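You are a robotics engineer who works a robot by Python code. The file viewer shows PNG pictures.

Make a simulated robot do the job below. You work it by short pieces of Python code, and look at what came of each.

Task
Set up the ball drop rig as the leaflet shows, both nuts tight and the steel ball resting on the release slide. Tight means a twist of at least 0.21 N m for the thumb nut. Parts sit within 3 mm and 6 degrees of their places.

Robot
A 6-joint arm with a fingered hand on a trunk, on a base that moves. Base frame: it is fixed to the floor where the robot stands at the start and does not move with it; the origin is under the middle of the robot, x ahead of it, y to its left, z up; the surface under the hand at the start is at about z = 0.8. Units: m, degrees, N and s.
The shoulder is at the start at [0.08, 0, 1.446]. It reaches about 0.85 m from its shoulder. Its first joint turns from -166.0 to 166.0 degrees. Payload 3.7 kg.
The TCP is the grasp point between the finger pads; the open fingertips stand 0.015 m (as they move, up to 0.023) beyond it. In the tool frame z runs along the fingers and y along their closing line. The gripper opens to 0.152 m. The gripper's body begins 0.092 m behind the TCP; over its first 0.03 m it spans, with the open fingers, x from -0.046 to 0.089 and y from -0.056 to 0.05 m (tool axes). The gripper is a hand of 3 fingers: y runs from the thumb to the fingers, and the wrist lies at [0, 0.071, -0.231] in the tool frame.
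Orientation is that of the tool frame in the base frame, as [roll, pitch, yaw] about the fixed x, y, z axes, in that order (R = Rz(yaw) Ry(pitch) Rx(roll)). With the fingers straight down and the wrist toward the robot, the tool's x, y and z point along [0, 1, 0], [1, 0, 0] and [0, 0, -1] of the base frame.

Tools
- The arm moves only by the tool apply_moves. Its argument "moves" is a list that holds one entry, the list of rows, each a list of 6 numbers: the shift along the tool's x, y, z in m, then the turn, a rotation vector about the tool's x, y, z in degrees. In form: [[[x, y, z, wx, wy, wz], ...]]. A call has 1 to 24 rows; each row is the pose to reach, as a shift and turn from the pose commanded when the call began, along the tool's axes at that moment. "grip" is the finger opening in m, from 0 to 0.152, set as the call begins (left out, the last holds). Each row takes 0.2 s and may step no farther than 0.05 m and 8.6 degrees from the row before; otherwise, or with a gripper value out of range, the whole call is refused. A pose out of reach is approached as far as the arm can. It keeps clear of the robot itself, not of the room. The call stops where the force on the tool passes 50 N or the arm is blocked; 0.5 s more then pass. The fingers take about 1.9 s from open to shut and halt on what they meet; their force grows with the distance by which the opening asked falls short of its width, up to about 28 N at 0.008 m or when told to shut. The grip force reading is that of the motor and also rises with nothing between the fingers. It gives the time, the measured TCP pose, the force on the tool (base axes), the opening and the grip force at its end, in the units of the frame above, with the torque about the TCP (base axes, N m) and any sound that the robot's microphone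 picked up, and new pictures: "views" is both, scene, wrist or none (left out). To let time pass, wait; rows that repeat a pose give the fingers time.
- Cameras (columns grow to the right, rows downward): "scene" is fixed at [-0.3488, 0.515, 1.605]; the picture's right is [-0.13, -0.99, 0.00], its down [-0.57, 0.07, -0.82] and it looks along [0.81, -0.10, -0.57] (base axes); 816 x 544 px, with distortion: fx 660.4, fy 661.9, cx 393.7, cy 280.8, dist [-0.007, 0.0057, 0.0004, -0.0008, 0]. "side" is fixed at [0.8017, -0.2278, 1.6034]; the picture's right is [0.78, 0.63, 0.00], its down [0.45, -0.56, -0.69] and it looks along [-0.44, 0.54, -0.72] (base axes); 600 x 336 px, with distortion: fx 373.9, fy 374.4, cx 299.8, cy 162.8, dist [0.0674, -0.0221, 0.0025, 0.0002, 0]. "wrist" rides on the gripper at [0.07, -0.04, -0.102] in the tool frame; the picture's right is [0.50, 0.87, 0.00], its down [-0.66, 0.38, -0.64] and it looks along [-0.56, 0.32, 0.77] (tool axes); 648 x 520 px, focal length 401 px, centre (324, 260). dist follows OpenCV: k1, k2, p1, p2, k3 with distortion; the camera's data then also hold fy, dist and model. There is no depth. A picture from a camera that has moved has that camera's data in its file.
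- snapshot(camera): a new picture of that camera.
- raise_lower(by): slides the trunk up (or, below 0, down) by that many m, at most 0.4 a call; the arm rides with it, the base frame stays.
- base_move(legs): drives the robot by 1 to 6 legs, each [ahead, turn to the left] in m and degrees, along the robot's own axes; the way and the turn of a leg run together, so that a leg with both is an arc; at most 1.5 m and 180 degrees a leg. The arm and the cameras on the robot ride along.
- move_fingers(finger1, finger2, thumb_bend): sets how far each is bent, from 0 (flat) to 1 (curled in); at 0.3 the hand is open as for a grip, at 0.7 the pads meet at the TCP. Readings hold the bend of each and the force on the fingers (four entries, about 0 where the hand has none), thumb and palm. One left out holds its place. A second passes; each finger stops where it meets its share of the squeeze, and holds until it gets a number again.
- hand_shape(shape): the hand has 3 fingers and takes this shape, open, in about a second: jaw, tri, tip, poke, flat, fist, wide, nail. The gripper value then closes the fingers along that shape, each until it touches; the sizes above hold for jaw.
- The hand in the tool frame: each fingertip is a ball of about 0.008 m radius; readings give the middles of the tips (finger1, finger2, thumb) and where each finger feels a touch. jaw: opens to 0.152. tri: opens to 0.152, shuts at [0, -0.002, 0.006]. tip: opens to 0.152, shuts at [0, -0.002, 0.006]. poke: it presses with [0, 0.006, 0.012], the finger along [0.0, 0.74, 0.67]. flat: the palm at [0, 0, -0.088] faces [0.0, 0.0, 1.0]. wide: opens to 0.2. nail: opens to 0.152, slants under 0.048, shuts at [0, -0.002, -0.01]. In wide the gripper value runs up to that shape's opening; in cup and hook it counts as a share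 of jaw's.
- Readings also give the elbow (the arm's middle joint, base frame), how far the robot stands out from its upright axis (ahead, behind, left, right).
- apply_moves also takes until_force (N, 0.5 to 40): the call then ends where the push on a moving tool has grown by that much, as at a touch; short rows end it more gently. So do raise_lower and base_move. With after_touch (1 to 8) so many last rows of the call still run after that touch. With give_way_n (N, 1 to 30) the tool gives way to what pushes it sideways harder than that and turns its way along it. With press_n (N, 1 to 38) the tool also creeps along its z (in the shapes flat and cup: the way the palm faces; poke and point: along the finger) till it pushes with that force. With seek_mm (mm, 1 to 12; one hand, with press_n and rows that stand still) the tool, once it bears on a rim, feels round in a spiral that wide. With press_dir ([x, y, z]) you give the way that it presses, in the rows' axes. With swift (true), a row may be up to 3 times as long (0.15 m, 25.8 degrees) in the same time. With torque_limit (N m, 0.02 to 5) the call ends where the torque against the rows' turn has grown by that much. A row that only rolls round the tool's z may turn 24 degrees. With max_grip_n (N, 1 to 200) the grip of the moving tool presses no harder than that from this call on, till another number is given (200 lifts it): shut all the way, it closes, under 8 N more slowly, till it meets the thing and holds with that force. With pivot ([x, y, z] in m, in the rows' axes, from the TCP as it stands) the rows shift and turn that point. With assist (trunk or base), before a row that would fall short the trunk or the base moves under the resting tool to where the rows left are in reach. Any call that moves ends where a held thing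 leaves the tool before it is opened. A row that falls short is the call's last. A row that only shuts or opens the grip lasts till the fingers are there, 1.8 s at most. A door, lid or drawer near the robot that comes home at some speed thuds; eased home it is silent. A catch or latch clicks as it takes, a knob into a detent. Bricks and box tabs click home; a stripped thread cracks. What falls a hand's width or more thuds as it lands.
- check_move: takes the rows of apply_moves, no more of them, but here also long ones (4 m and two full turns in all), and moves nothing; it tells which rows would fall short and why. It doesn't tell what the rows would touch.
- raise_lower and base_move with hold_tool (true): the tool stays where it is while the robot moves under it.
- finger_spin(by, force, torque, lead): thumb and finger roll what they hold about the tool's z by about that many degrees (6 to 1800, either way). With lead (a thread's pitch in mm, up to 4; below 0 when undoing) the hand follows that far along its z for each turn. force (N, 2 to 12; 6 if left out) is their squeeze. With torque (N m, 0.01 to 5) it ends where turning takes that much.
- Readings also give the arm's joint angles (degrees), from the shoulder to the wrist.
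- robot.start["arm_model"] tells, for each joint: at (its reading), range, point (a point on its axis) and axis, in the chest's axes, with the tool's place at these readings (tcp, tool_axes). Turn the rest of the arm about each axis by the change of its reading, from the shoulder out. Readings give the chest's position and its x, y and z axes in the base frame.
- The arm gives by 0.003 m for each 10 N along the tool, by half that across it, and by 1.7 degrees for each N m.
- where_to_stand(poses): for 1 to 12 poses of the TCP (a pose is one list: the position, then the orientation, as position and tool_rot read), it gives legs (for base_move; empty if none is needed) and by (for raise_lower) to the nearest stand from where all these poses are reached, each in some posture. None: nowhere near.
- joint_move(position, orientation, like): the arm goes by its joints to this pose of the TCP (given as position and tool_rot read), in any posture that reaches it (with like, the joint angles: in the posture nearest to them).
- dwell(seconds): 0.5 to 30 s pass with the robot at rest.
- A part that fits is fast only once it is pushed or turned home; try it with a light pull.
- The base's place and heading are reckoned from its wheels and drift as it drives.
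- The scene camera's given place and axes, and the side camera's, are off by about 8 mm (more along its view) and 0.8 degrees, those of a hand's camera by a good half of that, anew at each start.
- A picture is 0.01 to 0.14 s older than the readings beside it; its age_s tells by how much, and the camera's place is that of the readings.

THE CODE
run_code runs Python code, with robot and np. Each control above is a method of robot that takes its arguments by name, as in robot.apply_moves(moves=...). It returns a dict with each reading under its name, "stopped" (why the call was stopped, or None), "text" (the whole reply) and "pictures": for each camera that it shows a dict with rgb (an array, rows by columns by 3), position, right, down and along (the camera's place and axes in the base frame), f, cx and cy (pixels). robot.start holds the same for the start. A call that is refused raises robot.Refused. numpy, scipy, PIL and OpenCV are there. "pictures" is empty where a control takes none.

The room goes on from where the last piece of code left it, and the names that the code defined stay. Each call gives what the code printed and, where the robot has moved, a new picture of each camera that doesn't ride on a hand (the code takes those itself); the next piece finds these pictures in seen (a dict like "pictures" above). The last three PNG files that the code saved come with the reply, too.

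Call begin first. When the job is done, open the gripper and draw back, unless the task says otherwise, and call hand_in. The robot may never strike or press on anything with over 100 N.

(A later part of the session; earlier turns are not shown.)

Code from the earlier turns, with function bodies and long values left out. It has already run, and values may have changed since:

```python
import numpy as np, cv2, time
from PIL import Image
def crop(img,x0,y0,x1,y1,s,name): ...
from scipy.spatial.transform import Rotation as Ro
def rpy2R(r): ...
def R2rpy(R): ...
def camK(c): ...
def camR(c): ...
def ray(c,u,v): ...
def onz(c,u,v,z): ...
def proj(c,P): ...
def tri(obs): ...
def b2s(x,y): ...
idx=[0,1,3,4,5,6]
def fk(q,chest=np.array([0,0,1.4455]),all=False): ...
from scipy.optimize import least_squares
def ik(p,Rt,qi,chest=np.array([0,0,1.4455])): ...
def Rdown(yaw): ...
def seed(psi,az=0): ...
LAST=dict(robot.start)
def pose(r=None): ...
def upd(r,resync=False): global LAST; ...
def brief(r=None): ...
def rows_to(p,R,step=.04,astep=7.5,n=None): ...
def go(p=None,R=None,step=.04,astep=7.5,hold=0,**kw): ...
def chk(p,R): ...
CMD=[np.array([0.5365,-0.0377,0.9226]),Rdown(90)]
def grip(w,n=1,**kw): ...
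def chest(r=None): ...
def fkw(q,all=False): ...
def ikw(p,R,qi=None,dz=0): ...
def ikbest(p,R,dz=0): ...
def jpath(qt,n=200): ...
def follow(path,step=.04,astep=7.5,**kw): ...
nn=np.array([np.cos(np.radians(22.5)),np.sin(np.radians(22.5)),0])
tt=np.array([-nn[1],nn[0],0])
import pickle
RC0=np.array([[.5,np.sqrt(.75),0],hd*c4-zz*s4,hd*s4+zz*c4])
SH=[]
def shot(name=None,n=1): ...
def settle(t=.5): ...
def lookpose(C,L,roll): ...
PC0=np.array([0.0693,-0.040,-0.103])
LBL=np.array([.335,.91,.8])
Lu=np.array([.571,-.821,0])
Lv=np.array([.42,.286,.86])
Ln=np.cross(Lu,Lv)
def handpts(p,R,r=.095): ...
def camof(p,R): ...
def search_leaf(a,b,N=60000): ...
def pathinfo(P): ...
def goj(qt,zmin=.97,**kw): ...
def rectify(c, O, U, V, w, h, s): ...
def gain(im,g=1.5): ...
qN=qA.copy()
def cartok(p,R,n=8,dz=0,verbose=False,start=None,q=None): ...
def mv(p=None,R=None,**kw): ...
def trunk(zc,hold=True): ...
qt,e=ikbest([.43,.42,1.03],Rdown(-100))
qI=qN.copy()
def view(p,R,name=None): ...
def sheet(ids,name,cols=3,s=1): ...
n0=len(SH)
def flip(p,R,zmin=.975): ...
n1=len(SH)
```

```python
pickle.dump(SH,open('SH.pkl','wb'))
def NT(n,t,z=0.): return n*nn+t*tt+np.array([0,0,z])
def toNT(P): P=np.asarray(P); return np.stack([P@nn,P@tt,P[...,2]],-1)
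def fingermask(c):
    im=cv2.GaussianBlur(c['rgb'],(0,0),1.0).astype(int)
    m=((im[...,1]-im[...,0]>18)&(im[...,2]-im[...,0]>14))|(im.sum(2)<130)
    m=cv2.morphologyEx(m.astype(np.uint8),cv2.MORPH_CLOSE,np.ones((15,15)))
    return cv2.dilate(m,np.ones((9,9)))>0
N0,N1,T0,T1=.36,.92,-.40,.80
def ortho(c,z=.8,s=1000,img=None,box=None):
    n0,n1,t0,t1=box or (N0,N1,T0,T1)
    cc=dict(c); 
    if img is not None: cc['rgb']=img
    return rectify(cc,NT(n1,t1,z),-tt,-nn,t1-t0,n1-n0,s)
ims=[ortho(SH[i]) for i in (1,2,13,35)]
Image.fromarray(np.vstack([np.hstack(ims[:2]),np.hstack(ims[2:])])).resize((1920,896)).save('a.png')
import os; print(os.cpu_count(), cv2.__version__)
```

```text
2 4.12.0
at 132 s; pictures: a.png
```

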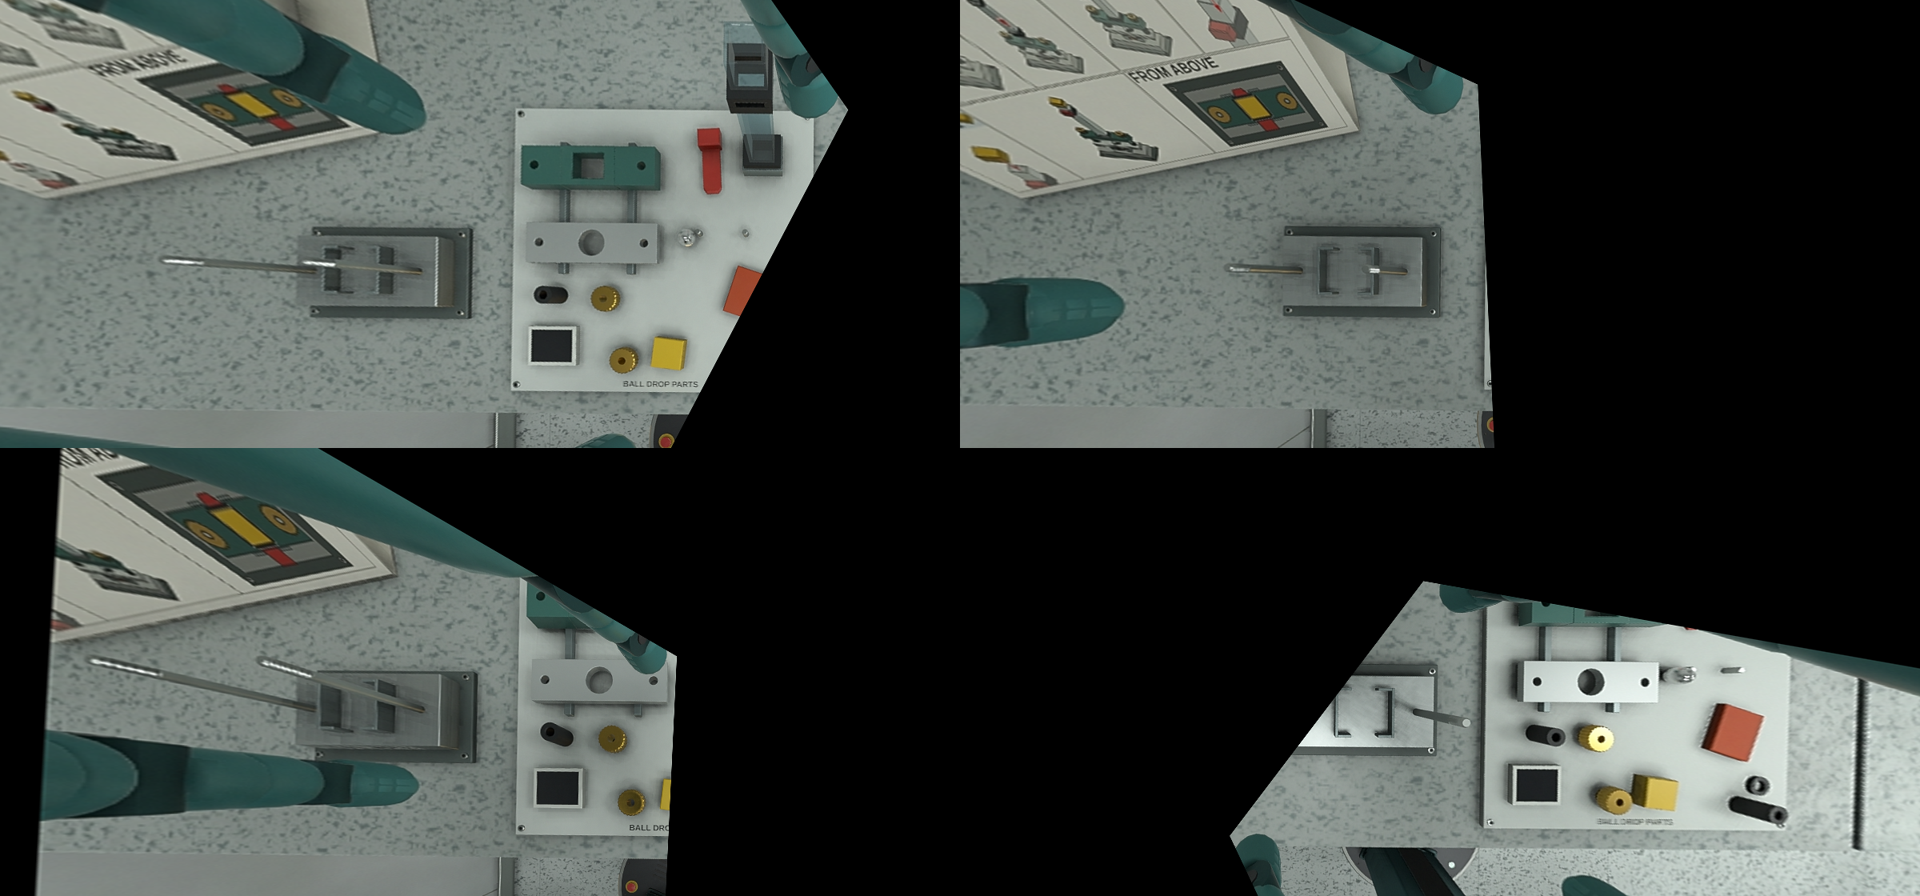

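```python
def boxpts(n0,n1,t0,t1,z0,z1): return np.array([NT(n,t,z) for n in(n0,n1) for t in(t0,t1) for z in(z0,z1)])
OCC=dict(rig=boxpts(.515,.642,.203,.418,.8,.828),s1=boxpts(.565,.595,.235,.265,.82,.905),s2=boxpts(.565,.595,.355,.385,.82,.905),
  tray=boxpts(.425,.79,-.228,.163,.8,.806),parts=boxpts(.45,.76,-.19,.14,.8,.83),tube=boxpts(.685,.755,-.185,-.11,.8,.97),
  leaf=np.array([LBL-.012*Lu+.012*Ln,LBL+.435*Lu+.012*Ln,LBL+.31*Lv+.012*Ln,LBL+.435*Lu+.31*Lv+.012*Ln,LBL+.435*Lu+[.13,.09,0]]))
def occmask(c):
    m=fingermask(c).astype(np.uint8)
    for k,P in OCC.items():
        # sample hull, keep what is in front of the camera
        Q=np.array([a+(b-a)*s for a in P for b in P for s in np.linspace(0,1,7)])
        Y=(Q-c['position'])@camR(c).T; Y=Y[Y[:,2]>.03]
        if len(Y)<3: continue
        uv=np.clip(Y[:,:2]/Y[:,2:]*c['f']+[c['cx'],c['cy']],-1e4,1e4)
        cv2.fillConvexPoly(m,cv2.convexHull(uv.astype(np.int32)),1)
    return m>0
OS=1200
def o2w(x,y,z=.8): return NT(0,0)+np.outer(N1-np.asarray(y)/OS,nn)+np.outer(T1-np.asarray(x)/OS,tt)+[0,0,z]
ZT=.8
def tabortho(c):
    g=cv2.cvtColor(c['rgb'],cv2.COLOR_RGB2GRAY).astype(np.float32)
    G=ortho(c,ZT,OS,g); m=ortho(c,ZT,OS,(~occmask(c)).astype(np.float32))>.99
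    yy,xx=np.mgrid[:G.shape[0],:G.shape[1]]; n_=N1-yy/OS; t_=T1-xx/OS
    X=n_[...,None]*nn+t_[...,None]*tt+[0,0,ZT]-c['position']; d=np.linalg.norm(X,axis=2); zc=X@c['along']
    res=d*d/abs(X[...,2])/c['f']*(zc/d)**2*1000  # mm per px, worst way
    m&=(n_>.418)&(t_>-.295)&(zc>.05)&(res<2.6)
    G=np.log(np.maximum(G,5)); H=cv2.GaussianBlur(G,(0,0),1.0)-cv2.GaussianBlur(G,(0,0),6)
    return H,m,res
def subpix(R):
    _,mx,_,(x,y)=cv2.minMaxLoc(R)
    if x in(0,R.shape[1]-1) or y in(0,R.shape[0]-1): return None
    g=np.array([R[y,x+1]-R[y,x-1],R[y+1,x]-R[y-1,x]])/2
    hxy=(R[y+1,x+1]+R[y-1,x-1]-R[y+1,x-1]-R[y-1,x+1])/4
    H=np.array([[R[y,x+1]+R[y,x-1]-2*mx,hxy],[hxy,R[y+1,x]+R[y-1,x]-2*mx]])
    if np.linalg.det(H)<=0: return None
    d=-np.linalg.solve(H,g)
    if abs(d).max()>1: return None
    return x+d[0],y+d[1],mx
def matchall(cams,srch,hw=13,thr=.72,stepg=18):
    O=[tabortho(c) for c in cams]
    E=[cv2.erode(o[1].astype(np.uint8),np.ones((2*hw+1,2*hw+1)))>0 for o in O]
    obs=[];pts=[]
    Hh,Ww=O[0][0].shape;b=hw+srch+1
    for y in range(b,Hh-b,stepg):
        for x in range(b,Ww-b,stepg):
            vs=[i for i in range(len(cams)) if E[i][y,x]]
            if len(vs)<2: continue
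            r0=min(vs,key=lambda i:O[i][2][y,x]); T=O[r0][0][y-hw:y+hw+1,x-hw:x+hw+1]
            l=[(r0,x,y)]
            for i in vs:
                if i==r0: continue
                s=subpix(cv2.matchTemplate(O[i][0][y-hw-srch:y+hw+srch+1,x-hw-srch:x+hw+srch+1],T,cv2.TM_CCOEFF_NORMED))
                if s and s[2]>thr: l.append((i,x+s[0]-srch,y+s[1]-srch))
            if len(l)>=2:
                for i,a,bb in l: obs.append((i,len(pts),*proj(cams[i],o2w([a],[bb],ZT))[0]))
                pts.append(o2w([x],[y],ZT)[0])
    return np.array(obs),np.array(pts)
t0=time.time()
IDS=[i for i in range(len(SH)) if i not in (5,)]
cams=[SH[i] for i in IDS]
obs,pts=matchall(cams,22,thr=.78)
print(len(obs),len(pts),time.time()-t0,np.bincount(obs[:,0].astype(int),minlength=len(cams)))
```

```text
4369 651 25.20372247695923 [ 76 221 288  97 138 281 284 254 209 298 222 132 105 174 207 170  71  59 137 154  90 223  48  46  26   1   0  22  31   9  37  72  55  68  64]
at 132 s; pictures: none, as the robot has not moved
```

```python
import scipy.sparse as sp
from scipy.sparse.linalg import spsolve
HE=np.zeros(6); INT=np.array([400.9,0.,0.,0.]); PL=np.array([.8,0,0])  # f,k1,dcx,dcy ; plane z,slope n,slope t
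def cam_from_tool(p,R,he=None):
    he=HE if he is None else he
    return p+R@(PC0+he[:3]), Ro.from_rotvec(he[3:]).as_matrix()@RC0@R.T
def tool_from_cam(C,Rc,he=None):
    he=HE if he is None else he
    R=(Rc.T@Ro.from_rotvec(he[3:]).as_matrix()@RC0); return C-R@(PC0+he[:3]),R
def mkcam(c,C,Rc):
    d=dict(c); d.update(position=C,right=Rc[0],down=Rc[1],along=Rc[2],f=INT[0],dist=np.array([INT[1],0,0,0,0]),cx=324+INT[2],cy=260+INT[3]); return d
def gn(fun,x0,groups,iters=8,eps=1e-6,huber=None):
    # groups: list of (param indices, map residual->param index or -1)
    x=x0.copy()
    for it in range(iters):
        r=fun(x); rows=[];cols=[];vals=[]
        for pi,mp in groups:
            xx=x.copy();xx[pi]+=eps;d=(fun(xx)-r)/eps;k=np.nonzero((mp>=0)&(d!=0))[0];rows.append(k);cols.append(mp[k]);vals.append(d[k])
        J=sp.csr_matrix((np.concatenate(vals),(np.concatenate(rows),np.concatenate(cols))),shape=(len(r),len(x)))
        w=huber(r,it); A=(J.T@sp.diags(w)@J+sp.eye(len(x))*1e-3).tocsc()
        x-=spsolve(A,J.T@(w*r))
    return x,fun(x),A
def BA(cams,obs,pts,free=None,src='meas',sp_=.001,sr=.15,fitint=True):
    global HE,INT,PL
    nc=len(cams);npt=len(pts);ci=obs[:,0].astype(int);pi=obs[:,1].astype(int)
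    free=np.zeros(npt,bool) if free is None else free
    C0=np.array([c['position'] for c in cams]);R0=np.array([camR(c) for c in cams])
    for i in range(nc):
        U,_,V=np.linalg.svd(R0[i]);R0[i]=U@V
    TP=np.array([c[src][0] for c in cams]);TR=np.array([c[src][1] for c in cams])
    def un(x):
        g=x[:13];cp=x[13:13+6*nc].reshape(nc,6);P=x[13+6*nc:].reshape(npt,3).copy()
        zp=g[10]+g[11]*(P@nn-.6)+g[12]*(P@tt-.15); dz=P[:,2]-zp
        return g,C0+cp[:,:3],Ro.from_rotvec(cp[:,3:]).as_matrix()@R0,P,dz
    def fun(x):
        g,C,Rc,P,dz=un(x)
        Y=np.einsum('nij,nj->ni',Rc[ci],P[pi]-C[ci]);u=Y[:,:2]/Y[:,2:];u=u*(1+g[7]*(u*u).sum(1))[:,None]*g[6]+[324+g[8],260+g[9]]
        Rt=Rc.transpose(0,2,1)@(Ro.from_rotvec(g[3:6]).as_matrix()@RC0);pt=C-Rt@(PC0+g[:3])
        e=np.c_[(pt-TP)/sp_,np.degrees(Ro.from_matrix(Rt@TR.transpose(0,2,1)).as_rotvec())/sr]
        k=1 if fitint else 1e3
        return np.r_[((u-obs[:,2:])/.3).ravel(),e.ravel(),np.where(free,1e-3,1e5)*dz,g[:3]/.005,g[3:6]/.01,(g[6]-400.9)/4*k,g[7]/.05*k,g[8]/1*k,g[9]/1*k,g[11]/.002,g[12]/.002]
    x0=np.r_[HE,INT,PL,np.zeros(6*nc),pts.ravel()];no=2*len(obs);nr=len(fun(x0))
    groups=[([j],np.full(nr,j)) for j in range(13)]
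    for j in range(6):
        mp=np.full(nr,-1);mp[:no]=np.repeat(13+6*ci+j,2);mp[no:no+6*nc]=np.repeat(13+6*np.arange(nc)+j,6);groups.append((13+6*np.arange(nc)+j,mp))
    for j in range(3):
        b=13+6*nc;mp=np.full(nr,-1);mp[:no]=np.repeat(b+3*pi+j,2);mp[no+6*nc:no+6*nc+npt]=b+3*np.arange(npt)+j;groups.append((b+3*np.arange(npt)+j,mp))
    def hub(r,it):
        w=np.ones(len(r));e=np.linalg.norm(r[:no].reshape(-1,2),axis=1);s=max(1.5,20/2**it);w[:no]=np.repeat(1/(1+(e/s)**2),2);return w
    x,r,A=gn(fun,x0,groups,10,huber=hub)
    g,C,Rc,P,dz=un(x);HE,INT,PL=g[:6].copy(),g[6:10].copy(),g[10:13].copy()
    e=np.linalg.norm(r[:no].reshape(-1,2),axis=1)*.3;E=r[no:no+6*nc].reshape(nc,6)*np.r_[[sp_*1000]*3,[sr]*3]
    print('px median',np.median(e).round(3),'out',(e>1).mean().round(3),'HE mm',HE[:3]*1000,'deg',np.degrees(HE[3:]),'INT',INT,'PL',PL,'rms',np.sqrt((E**2).mean(0)))
    return [mkcam(c,C[i],Rc[i]) for i,c in enumerate(cams)],P,E,e
t0=time.time()
for src in ['cmd','meas']:
    cams1,P1,E,e=BA(cams,obs,pts,src=src)
print(time.time()-t0)
for c,r_ in zip(cams1,E): print(c['id'],np.round(r_,2),np.round((c['cmd'][0]-c['meas'][0])*1000,1))
```

```text
px median 0.031 out 0.0 HE mm [-8.3479  1.7454  1.8481] deg [0.2327 0.1588 0.449 ] INT [401.4582   0.0001  -0.4309  -0.088 ] PL [ 0.8053  0.0026 -0.0011] rms [1.1916 1.1346 1.2132 0.0977 0.1255 0.1189]
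px median 0.029 out 0.0 HE mm [-7.4085  1.3808  5.4931] deg [0.26   0.2428 0.4092] INT [401.1701   0.      -0.4524  -0.3355] PL [0.8011 0.0003 0.0001] rms [0.4495 0.6448 0.4409 0.0609 0.0585 0.0547]
6.6669652462005615
0 [-0.59 -0.86  0.28  0.01  0.18  0.05] [-0.5 -0.3  0.3]
1 [-0.17  0.29  0.39 -0.02  0.01  0.01] [ 2.5  3.2 -3.5]
2 [ 0.47  0.15  0.44 -0.08 -0.01 -0.09] [ 3.8 -1.8  1.1]
3 [ 0.19  0.22 -0.65 -0.03 -0.05  0.02] [ 2.   0.3 -0.4]
4 [-0.    0.36 -0.18  0.04  0.08 -0.05] [2.8 1.4 1.6]
6 [ 0.06 -0.75  0.04 -0.12  0.01  0.11] [ 1.6 -1.6 -0.9]
7 [ 0.25  0.69 -0.35 -0.04 -0.01 -0.03] [-0.3 -0.3 -1.8]
8 [ 0.32  0.51 -1.2  -0.03  0.03 -0.06] [ 0.8  0.6 -2.1]
9 [ 0.35 -0.25 -0.09  0.15  0.02  0.02] [ 1.3 -0.7 -0.6]
10 [-0.64 -1.72 -0.21  0.04  0.    0.02] [ 0.5 -0.4 -1.9]
11 [-0.69  0.4   0.08 -0.04 -0.03 -0.03] [ 1.6 -0.3 -2.5]
12 [ 0.38  1.36 -0.14  0.11  0.02 -0.01] [ 0.5 -0.8 -2.3]
13 [ 0.86 -0.34  0.18  0.01 -0.01 -0.01] [ 0.4  0.2 -1.7]
14 [ 0.01 -0.48 -0.26 -0.    0.05 -0.05] [ 0.8 -0.9 -0.5]
15 [ 0.62 -0.15  0.13  0.05  0.03 -0.  ] [ 0.2 -2.2  1.9]
16 [-0.78 -0.64 -0.3   0.06 -0.15 -0.01] [ 1.1 -1.1 -1.8]
17 [ 0.08 -0.41  0.06 -0.04  0.12  0.  ] [-2.  -0.7 -2.6]
18 [ 0.34 -0.15  0.56  0.08 -0.11 -0.11] [ 1.9 -1.1  1.2]
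19 [ 0.15 -0.35  0.32 -0.03  0.05  0.09] [2.4 0.3 0.8]
20 [-0.7   0.78 -0.26  0.02 -0.04  0.14] [-2.3  2.4 -1.1]
21 [ 0.37  1.46  0.75  0.04 -0.03  0.08] [-0.6  3.1  2. ]
22 [ 0.2  -0.03 -0.37  0.12 -0.09 -0.05] [-1.1 -0.3  1. ]
23 [-0.4  -0.01 -0.05 -0.04  0.02  0.07] [0.6 3.7 0.7]
24 [-0.16  1.05 -0.25  0.01 -0.05 -0.12] [ 0.4  3.3 -0.4]
25 [-0.88 -0.47 -0.41  0.01  0.03  0.02] [2.1 4.1 1.7]
26 [ 0.22 -0.89  0.24 -0.06 -0.01  0.01] [4.1 1.6 2.8]
27 [-0. -0. -0. -0.  0. -0.] [3.2 1.1 0.3]
28 [-0.2  -0.38  0.59 -0.03 -0.02  0.01] [ 0.6  0.4 -0.4]
29 [ 0.01  0.43 -0.69  0.09  0.01 -0.01] [-0.8  0.3 -1.3]
30 [ 0.77 -0.33 -0.11 -0.02 -0.05  0.  ] [ 2.   0.8 -0.8]
31 [-0.37  0.12  0.37 -0.06  0.04 -0.03] [1.2 0.  1.5]
32 [-0.14 -0.46  0.1  -0.05  0.    0.  ] [ 1.  -1.4  0.4]
33 [-0.67  0.71  1.09  0.1   0.03  0.03] [0.3 1.6 1.1]
34 [0.51 0.28 0.41 0.08 0.   0.03] [2.3 1.4 0. ]
35 [ 0.22 -0.16 -0.5  -0.03 -0.02 -0.  ] [ 2.8 -0.4  0.5]
at 132 s; pictures: none, as the robot has not moved
```

```python
ZT=PL[0]
obs,pts=matchall(cams1,4,hw=10,thr=.8,stepg=14)
print(len(obs),np.bincount(obs[:,0].astype(int),minlength=len(cams)))
cams2,P2,E,e=BA(cams1,obs,pts,src='meas',sp_=.0005,sr=.06)
CAM={c['id']:c for c in cams2}
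ZT=PL[0]
def planez(P): return PL[0]+PL[1]*(P@nn-.6)+PL[2]*(P@tt-.15)
acc=0;wa=0
for c in cams2:
    H,m,res=tabortho(c);w_=cv2.GaussianBlur(cv2.erode(m.astype(np.float32),np.ones((9,9))),(0,0),2)*m/np.maximum(res,.5)**3
    acc=acc+H*w_;wa=wa+w_
MOS=(acc/np.maximum(wa,1e-9)).astype(np.float32);MOSM=wa>.02
Image.fromarray(np.clip(128+MOS*900*MOSM,0,255).astype(np.uint8)).save('a.png')
def locate(c,verbose=True):
    p,R=c['meas'];cc=mkcam(c,*cam_from_tool(p,R));hw=10
    for srch in (7,3):
        H,m,res=tabortho(cc);Em=cv2.erode((m&MOSM).astype(np.uint8),np.ones((2*hw+1,2*hw+1)))>0
        X=[];UV=[];b=hw+srch+1
        ys,xs=np.nonzero(Em[b:-b:14,b:-b:14])
        for y,x in zip(ys*14+b,xs*14+b):
            s=subpix(cv2.matchTemplate(H[y-hw-srch:y+hw+srch+1,x-hw-srch:x+hw+srch+1],MOS[y-hw:y+hw+1,x-hw:x+hw+1],cv2.TM_CCOEFF_NORMED))
            if s and s[2]>.8: X.append((x,y));UV.append((x+s[0]-srch,y+s[1]-srch))
        if len(X)<4:
            if verbose: print('id',c['id'],'few matches',len(X))
            cc['tool']=(p,R);cc['nm']=0;CAM[c['id']]=cc;return cc
        X=np.array(X);UV=np.array(UV);Pw=o2w(X[:,0],X[:,1],ZT);uv=proj(cc,o2w(UV[:,0],UV[:,1],ZT))
        def f(x):
            C,Rc=cam_from_tool(p+x[:3]/1000,Ro.from_rotvec(np.radians(x[3:])).as_matrix()@R)
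            return np.r_[((proj(mkcam(c,C,Rc),Pw)-uv)/.15).ravel(),x[:3]/.6,x[3:]/.07]
        s=least_squares(f,np.zeros(6),loss='soft_l1',f_scale=2.);x=s.x
        tp,tR=p+x[:3]/1000,Ro.from_rotvec(np.radians(x[3:])).as_matrix()@R
        cc=mkcam(c,*cam_from_tool(tp,tR))
    cc['tool']=(tp,tR);cc['nm']=len(X);CAM[c['id']]=cc
    if verbose: print('id',c['id'],'n',len(X),'px',np.round(np.median(abs(s.fun[:-6]))*.15,3),'true-meas',np.round(x,2),'true-cmd',np.round((tp-c['cmd'][0])*1000,1))
    return cc
for i in (8,32,28):
    old=CAM[i];t0=time.time();cc=locate(SH[i]);print((cc['position']-old['position'])*1000,time.time()-t0)
```

```text
8323 [153 452 547 209 255 536 520 467 383 540 413 234 194 304 387 347 137 134 268 314 203 402 111 106  54   5   0  51  57  19  75 132  90 119 105]
px median 0.03 out 0.0 HE mm [-7.5603  1.4945  6.054 ] deg [0.2284 0.253  0.4153] INT [400.8233  -0.0002  -0.4654  -0.5449] PL [0.8007 0.0004 0.    ] rms [0.459  0.6568 0.4407 0.0545 0.0546 0.0512]
id 8 n 426 px 0.024 true-meas [ 0.34  0.48 -1.14 -0.03  0.03 -0.06] true-cmd [-0.5 -0.1  1. ]
[ 0.0398 -0.0173  0.0445] 1.494591236114502
id 32 n 121 px 0.062 true-meas [-0.04 -0.45  0.2  -0.06  0.   -0.  ] true-cmd [-1.   0.9 -0.2]
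[ 0.0608 -0.0437  0.0529] 1.2522058486938477
id 28 n 43 px 0.065 true-meas [-0.29 -0.3   0.74 -0.05 -0.06  0.03] true-cmd [-0.9 -0.7  1.1]
[0.0657 0.0751 0.555 ] 1.1523544788360596
at 132 s; pictures: a.png
```

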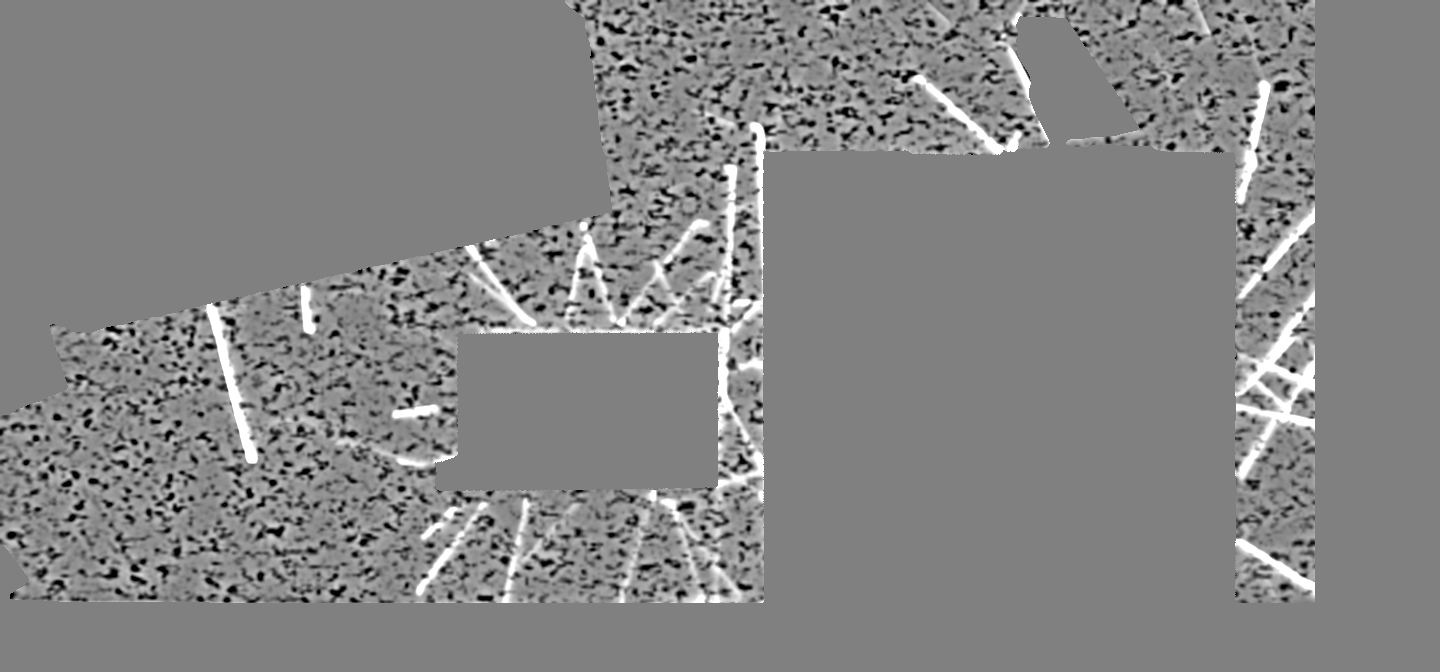

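```python
_yy,_xx=np.mgrid[:int((N1-N0)*OS),:int((T1-T0)*OS)]; _n=(N1-_yy/OS).astype(np.float32); _t=(T1-_xx/OS).astype(np.float32)
def tabortho(c):
    g=cv2.cvtColor(c['rgb'],cv2.COLOR_RGB2GRAY).astype(np.float32)
    X=(_n[...,None]*nn+_t[...,None]*tt+[0,0,ZT]-c['position']); Y=X@camR(c).T; zc=np.maximum(Y[...,2],1e-3)
    mx=(Y[...,0]/zc*c['f']+c['cx']).astype(np.float32);my=(Y[...,1]/zc*c['f']+c['cy']).astype(np.float32)
    mx=np.clip(mx,-50,800);my=np.clip(my,-50,800)
    G=cv2.remap(g,mx,my,cv2.INTER_CUBIC); om=~occmask(c); om[:2]=0;om[-2:]=0;om[:,:2]=0;om[:,-2:]=0
    m=cv2.remap(om.astype(np.float32),mx,my,cv2.INTER_LINEAR)>.99
    res=zc*zc/abs(X[...,2])/c['f']*1000
    m&=(_n>.418)&(_t>-.295)&(zc>.05)&(res<2.6)
    G=np.log(np.maximum(G,5));mf=m.astype(np.float32)
    H=cv2.GaussianBlur(G*mf,(0,0),1.0)/np.maximum(cv2.GaussianBlur(mf,(0,0),1.0),1e-3)-cv2.GaussianBlur(G*mf,(0,0),6)/np.maximum(cv2.GaussianBlur(mf,(0,0),6),1e-3)
    return H*mf,m,res
obs,pts=matchall(cams2,3,hw=10,thr=.8,stepg=14)
print(len(obs),np.bincount(obs[:,0].astype(int),minlength=len(cams)))
cams2,P2,E,e=BA(cams2,obs,pts,src='meas',sp_=.0005,sr=.06)
CAM={c['id']:c for c in cams2};ZT=PL[0]
acc=0;wa=0
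for c in cams2:
    H,m,res=tabortho(c);w_=cv2.GaussianBlur(cv2.erode(m.astype(np.float32),np.ones((9,9))),(0,0),2)*m/np.maximum(res,.5)**3
    acc=acc+H*w_;wa=wa+w_
MOS=(acc/np.maximum(wa,1e-9)).astype(np.float32);MOSM=wa>.02
Image.fromarray(np.clip(128+MOS*900*MOSM,0,255).astype(np.uint8)).save('a.png')
def osheet(ids,z,box,s,name,cols=3,g=1.2,grid=.01,draw=None):
    ims=[];n0,n1,t0,t1=box
    for i in ids:
        c=CAM[i] if np.isscalar(i) else i
        im=np.ascontiguousarray(gain(ortho(c,z,s,box=box),g))
        if grid:
            for n_ in np.arange(np.ceil(n0/grid)*grid,n1,grid):
                y=int(round((n1-n_)*s));cv2.line(im,(0,y),(8,y),(255,255,0),1);cv2.putText(im,'%d'%round(n_*1000),(9,y+4),0,.35,(255,255,0),1)
                for t_ in np.arange(np.ceil(t0/grid)*grid,t1,grid): cv2.circle(im,(int(round((t1-t_)*s)),y),1,(0,255,255),-1)
            for t_ in np.arange(np.ceil(t0/grid)*grid,t1,grid):
                x=int(round((t1-t_)*s));cv2.line(im,(x,0),(x,8),(255,255,0),1);cv2.putText(im,'%d'%round(t_*1000),(x-11,20),0,.35,(255,255,0),1)
        for L in (draw or []):
            q=toNT(np.array(L));cv2.polylines(im,[np.round(np.c_[(t1-q[:,1])*s,(n1-q[:,0])*s]*16).astype(np.int32)],False,(255,0,255),1,cv2.LINE_AA,4)
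        cv2.putText(im,str(c['id']),(40,im.shape[0]-10),0,.7,(255,0,0),2);ims.append(im)
    while len(ims)%cols: ims.append(ims[0]*0)
    Image.fromarray(np.vstack([np.hstack(ims[i:i+cols]) for i in range(0,len(ims),cols)])).save(name)
osheet([7,8,9,11,34,35],.835,(.535,.62,.255,.365),5500,'b.png')
osheet([7,8,9,11,32,33],.895,(.55,.605,.225,.395),5500,'c.png',cols=2)
```

```text
9249 [188 501 597 232 276 587 546 497 410 565 439 260 226 353 416 394 153 148 306 339 213 468 118 143  53   8   1  55  71  22  95 157 118 151 143]
px median 0.029 out 0.0 HE mm [-7.5508  1.5055  5.9075] deg [0.2375 0.2511 0.4085] INT [400.8938  -0.0002  -0.462   -0.4709] PL [0.8008 0.0003 0.    ] rms [0.4612 0.6601 0.4408 0.0575 0.0559 0.0528]
at 132 s; pictures: a.png, b.png, c.png
```

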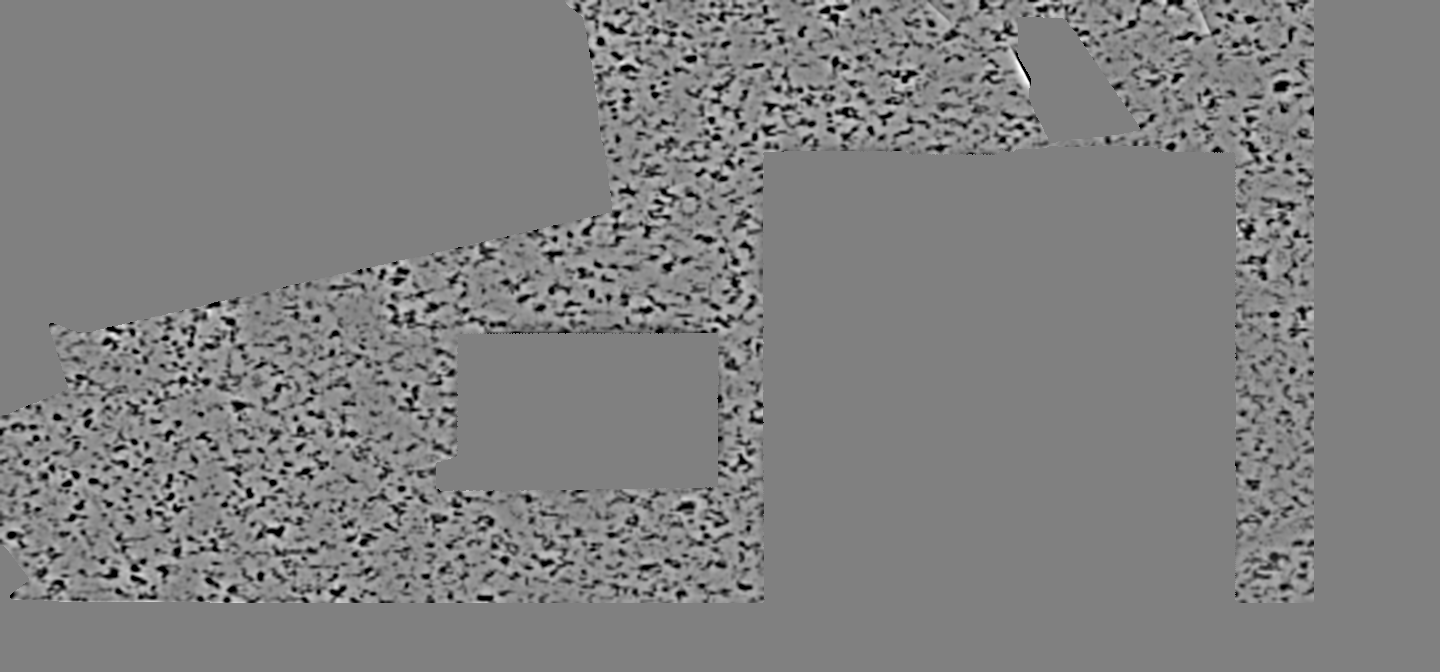

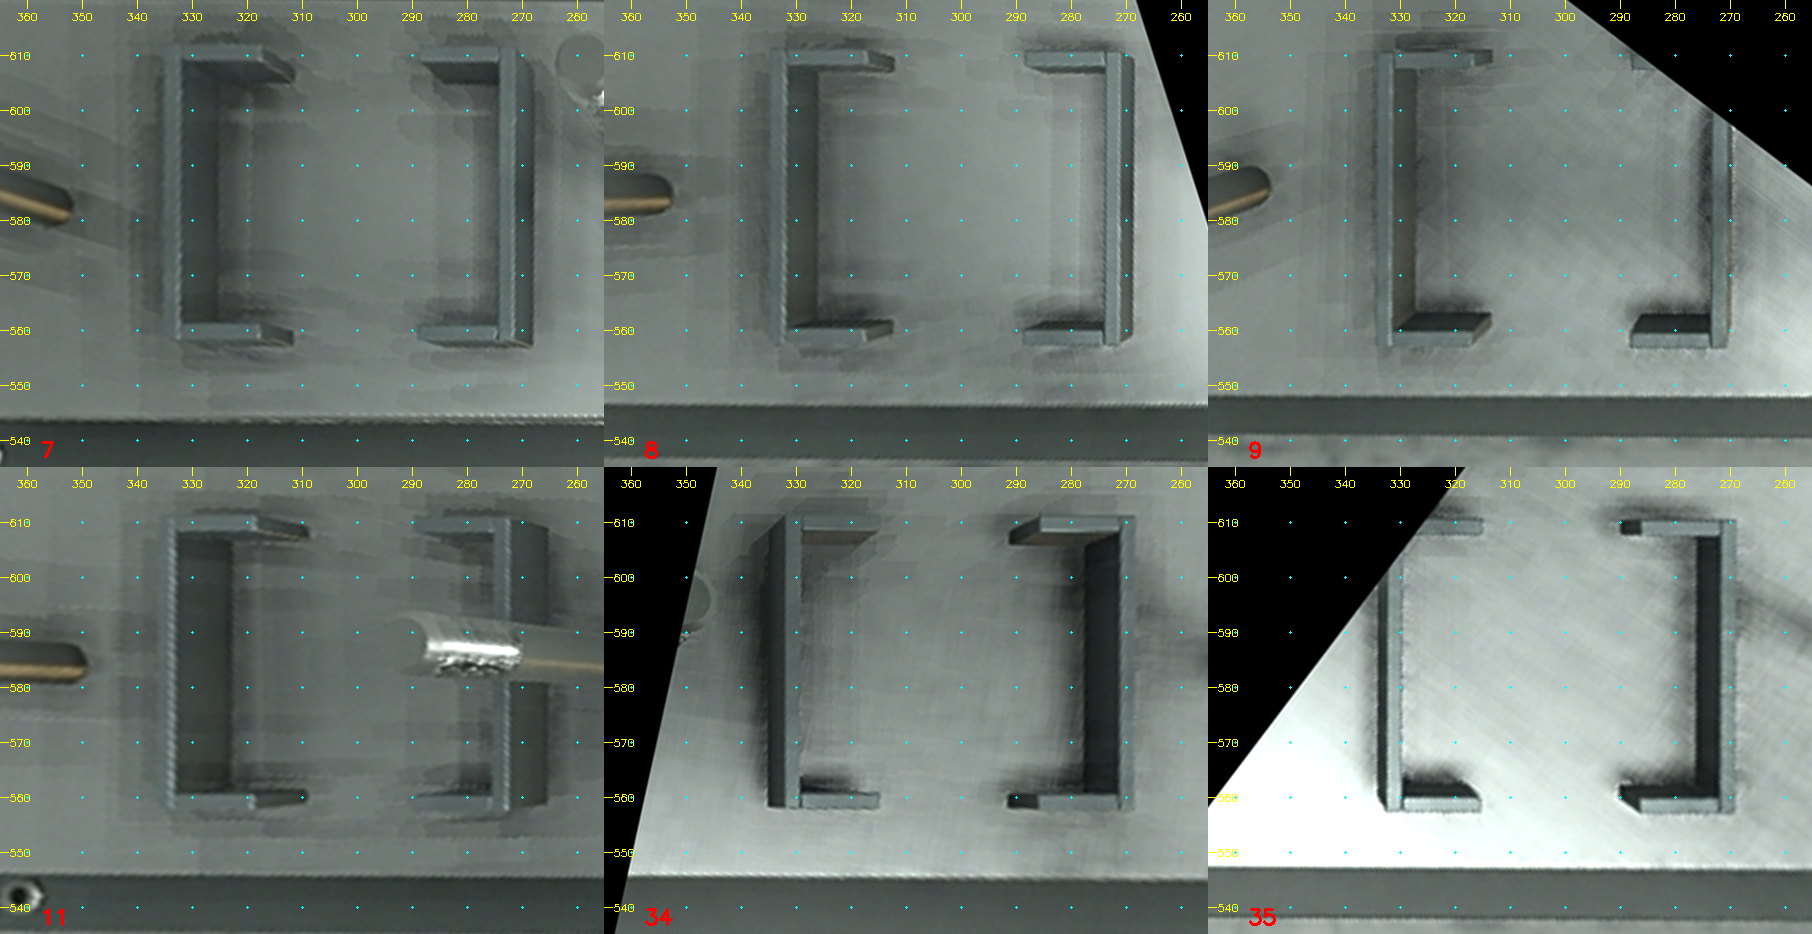

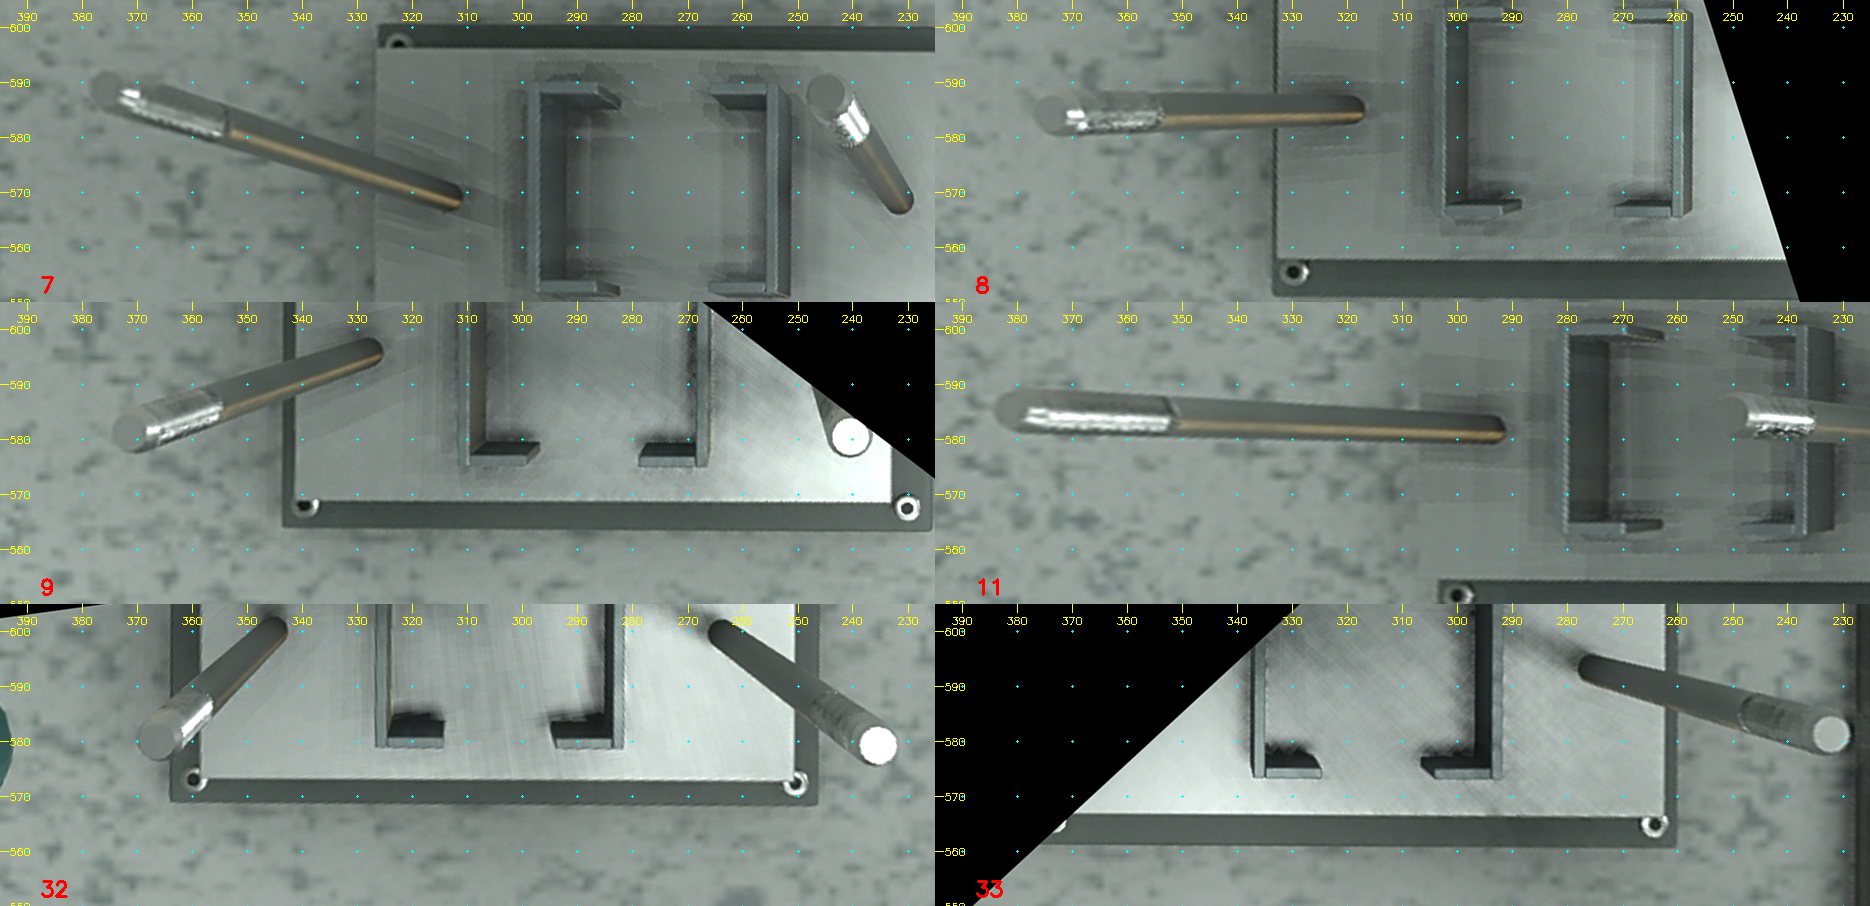

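```python
def triO(picks,z):
    o=[]
    for i,n_,t_ in picks:
        c=CAM[i];o.append((c,*proj(c,NT(n_/1000,t_/1000,z))[0]))
    P,res=tri(o);return toNT(P)*1000,res
print(triO([(7,588.3,375.3),(8,584,373.7),(9,581.2,371.5),(32,579.5,366)],.895))
print(triO([(7,588,244.8),(9,580.5,240.5),(32,579.2,235.5),(33,581.3,232)],.895))
print('pocket corner',triO([(8,557.5,317.8),(9,557,317),(11,557.8,318.7),(34,558,315),(35,557.5,315.3)],.835))
from scipy.ndimage import map_coordinates
def seg(a,b,n=12,m=.1):
    s=np.linspace(m,1-m,n)[:,None];return a+(b-a)*s,np.tile((b-a)/np.linalg.norm(b-a),(n,1))
def axes(ang):
    a=np.radians(ang);return np.cos(a)*nn+np.sin(a)*tt,-np.sin(a)*nn+np.cos(a)*tt
def rectpts(n,t,z,ang,ln,lt):  # mm; ln along n, lt along t (before turning)
    u,v=axes(ang);C=NT(n/1000,t/1000,z/1000);return [C+u*a*ln/2000+v*b*lt/2000 for a,b in((1,1),(-1,1),(-1,-1),(1,-1),(1,1))]
def cat(L): return np.vstack([l[0] for l in L]),np.vstack([l[1] for l in L])
def rectm(n,t,z,ang,ln,lt,k=12):
    c=rectpts(n,t,z,ang,ln,lt);return cat([seg(c[i],c[i+1],k) for i in range(4)])
def circm(n,t,z,d,k=32):
    a=np.linspace(0,2*np.pi,k,endpoint=False)[:,None];return NT(n/1000,t/1000,z/1000)+d/2000*(np.cos(a)*nn+np.sin(a)*tt),-np.sin(a)*nn+np.cos(a)*tt
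def fitedges(model,x0,ids,srch=(5,3,2,1.5),fix=(),prior=None,minG=3.,mask=True,verbose=True):
    x=np.array(x0,float);cs=[CAM[i] if np.isscalar(i) else i for i in ids];fr=[j for j in range(len(x)) if j not in fix]
    ims=[cv2.GaussianBlur(c['rgb'].astype(np.float32),(0,0),.6) for c in cs]
    for sr in srch:
        X,T=model(x);D=[]
        for c,im in zip(cs,ims):
            uv=proj(c,X);tg=proj(c,X+T*1e-4)-uv;tg/=np.linalg.norm(tg,axis=1)[:,None];nr=np.c_[-tg[:,1],tg[:,0]]
            s=np.arange(-sr-.5,sr+.51,.25);S=uv[:,None]+s[None,:,None]*nr[:,None]
            pr=np.stack([sum(map_coordinates(im[...,k],[S[...,1]+o*tg[:,1:],S[...,0]+o*tg[:,:1]],order=1,mode='nearest') for o in(-1,0,1))/3 for k in range(3)],-1)
            g=np.linalg.norm(pr[:,4:]-pr[:,:-4],axis=2);ss=s[2:-2];j=(g*np.exp(-.5*(ss/sr)**2)).argmax(1);ar=np.arange(len(j))
            for _ in range(3):
                jm=np.clip(j-1,0,len(ss)-1);jp=np.clip(j+1,0,len(ss)-1);j=np.where(g[ar,jp]>g[ar,j],jp,np.where(g[ar,jm]>g[ar,j],jm,j))
            ok=(j>0)&(j<len(ss)-1)&(g[ar,j]>minG)&(uv>4).all(1)&(uv<np.array(im.shape[1::-1])-5).all(1)&((X-c['position'])@c['along']>.03)
            if mask is True and 'fm' in c: ok&=~c['fm'][np.clip(uv[:,1].astype(int),0,im.shape[0]-1),np.clip(uv[:,0].astype(int),0,im.shape[1]-1)]
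            j=np.clip(j,1,len(ss)-2);a,b,cc=g[ar,j-1],g[ar,j],g[ar,j+1];off=ss[j]+.25*np.clip((a-cc)/(2*(a-2*b+cc)-1e-9),-1,1)
            D.append((ok,uv+off[:,None]*nr,nr))
        def f(y):
            xx=x.copy();xx[fr]=y;X,_=model(xx)
            r=[(((proj(c,X)-q)*nr).sum(1))[ok] for c,(ok,q,nr) in zip(cs,D)]
            if prior is not None: r.append((xx-np.array(x0))/np.array(prior)*.3)
            return np.concatenate(r)
        s=least_squares(f,x[fr],loss='cauchy',f_scale=max(.3,sr/4),diff_step=None,x_scale=1.);x[fr]=s.x
    if verbose: print(np.round(x,2),'n',[int(d[0].sum()) for d in D],'med px',np.round(np.median(abs(s.fun)),2))
    return x
def pocketm(x):
    n,t,z,ang,ln,lt,w,gap=x;u,v=axes(ang);C=NT(n/1000,t/1000,z/1000);P=lambda a,b:C+u*a/1000+v*b/1000;L=[]
    for sb in(1,-1):
        L+=[seg(P(-ln/2,sb*lt/2),P(ln/2,sb*lt/2)),seg(P(-ln/2,sb*(lt/2+w)),P(ln/2,sb*(lt/2+w)))]
        for sa in(1,-1): L+=[seg(P(sa*ln/2,sb*gap/2),P(sa*ln/2,sb*lt/2),5),seg(P(sa*(ln/2+w),sb*gap/2),P(sa*(ln/2+w),sb*lt/2),5),seg(P(sa*ln/2,sb*gap/2),P(sa*(ln/2+w),sb*gap/2),2,.35)]
    return cat(L)
POCK=fitedges(pocketm,[584.2,301.8,837.5,0,47.5,57,2.5,29],[7,8,9,32,33,34,35],srch=(2,1.5,1.5))
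BLK=fitedges(lambda x:rectm(*x,k=20),[584.2,301.8,826,0,80,160],[2,7,8,9,11,33,34,35])
```

```text
(array([584.1578, 361.546 , 907.3913]), [[-0.3, 0.1], [0.0, -0.0], [1.0, 0.2], [-0.8, -0.5]])
(array([583.8066, 241.8137, 907.3925]), [[-0.4, -0.1], [-0.0, 0.1], [0.1, -0.2], [-0.5, 0.1]])
pocket corner (array([558.078 , 316.0752, 838.4012]), [[-0.0, -0.5], [-0.2, 0.0], [-0.1, 0.2], [0.0, 0.1], [-0.3, 0.0]])
[584.12 301.65 838.51  -0.32  47.12  57.11   2.73  28.18] n [96, 93, 75, 74, 75, 96, 89] med px 0.19
[584.43 301.9  824.98  -0.3   79.7  160.03] n [73, 62, 50, 50, 70, 46, 52, 49] med px 0.17
at 132 s; pictures: none, as the robot has not moved
```

```python
osheet([19,24],.812,(.43,.79,-.23,.16),2400,'a.png',cols=2,grid=.02)
osheet([17,18,19,23,25,21],.812,(.52,.61,-.19,-.09),6000,'b.png')
osheet([12,13,14,27,30,31],.812,(.45,.53,.06,.15),6000,'c.png')
```

```text
at 132 s; pictures: a.png, b.png, c.png
```

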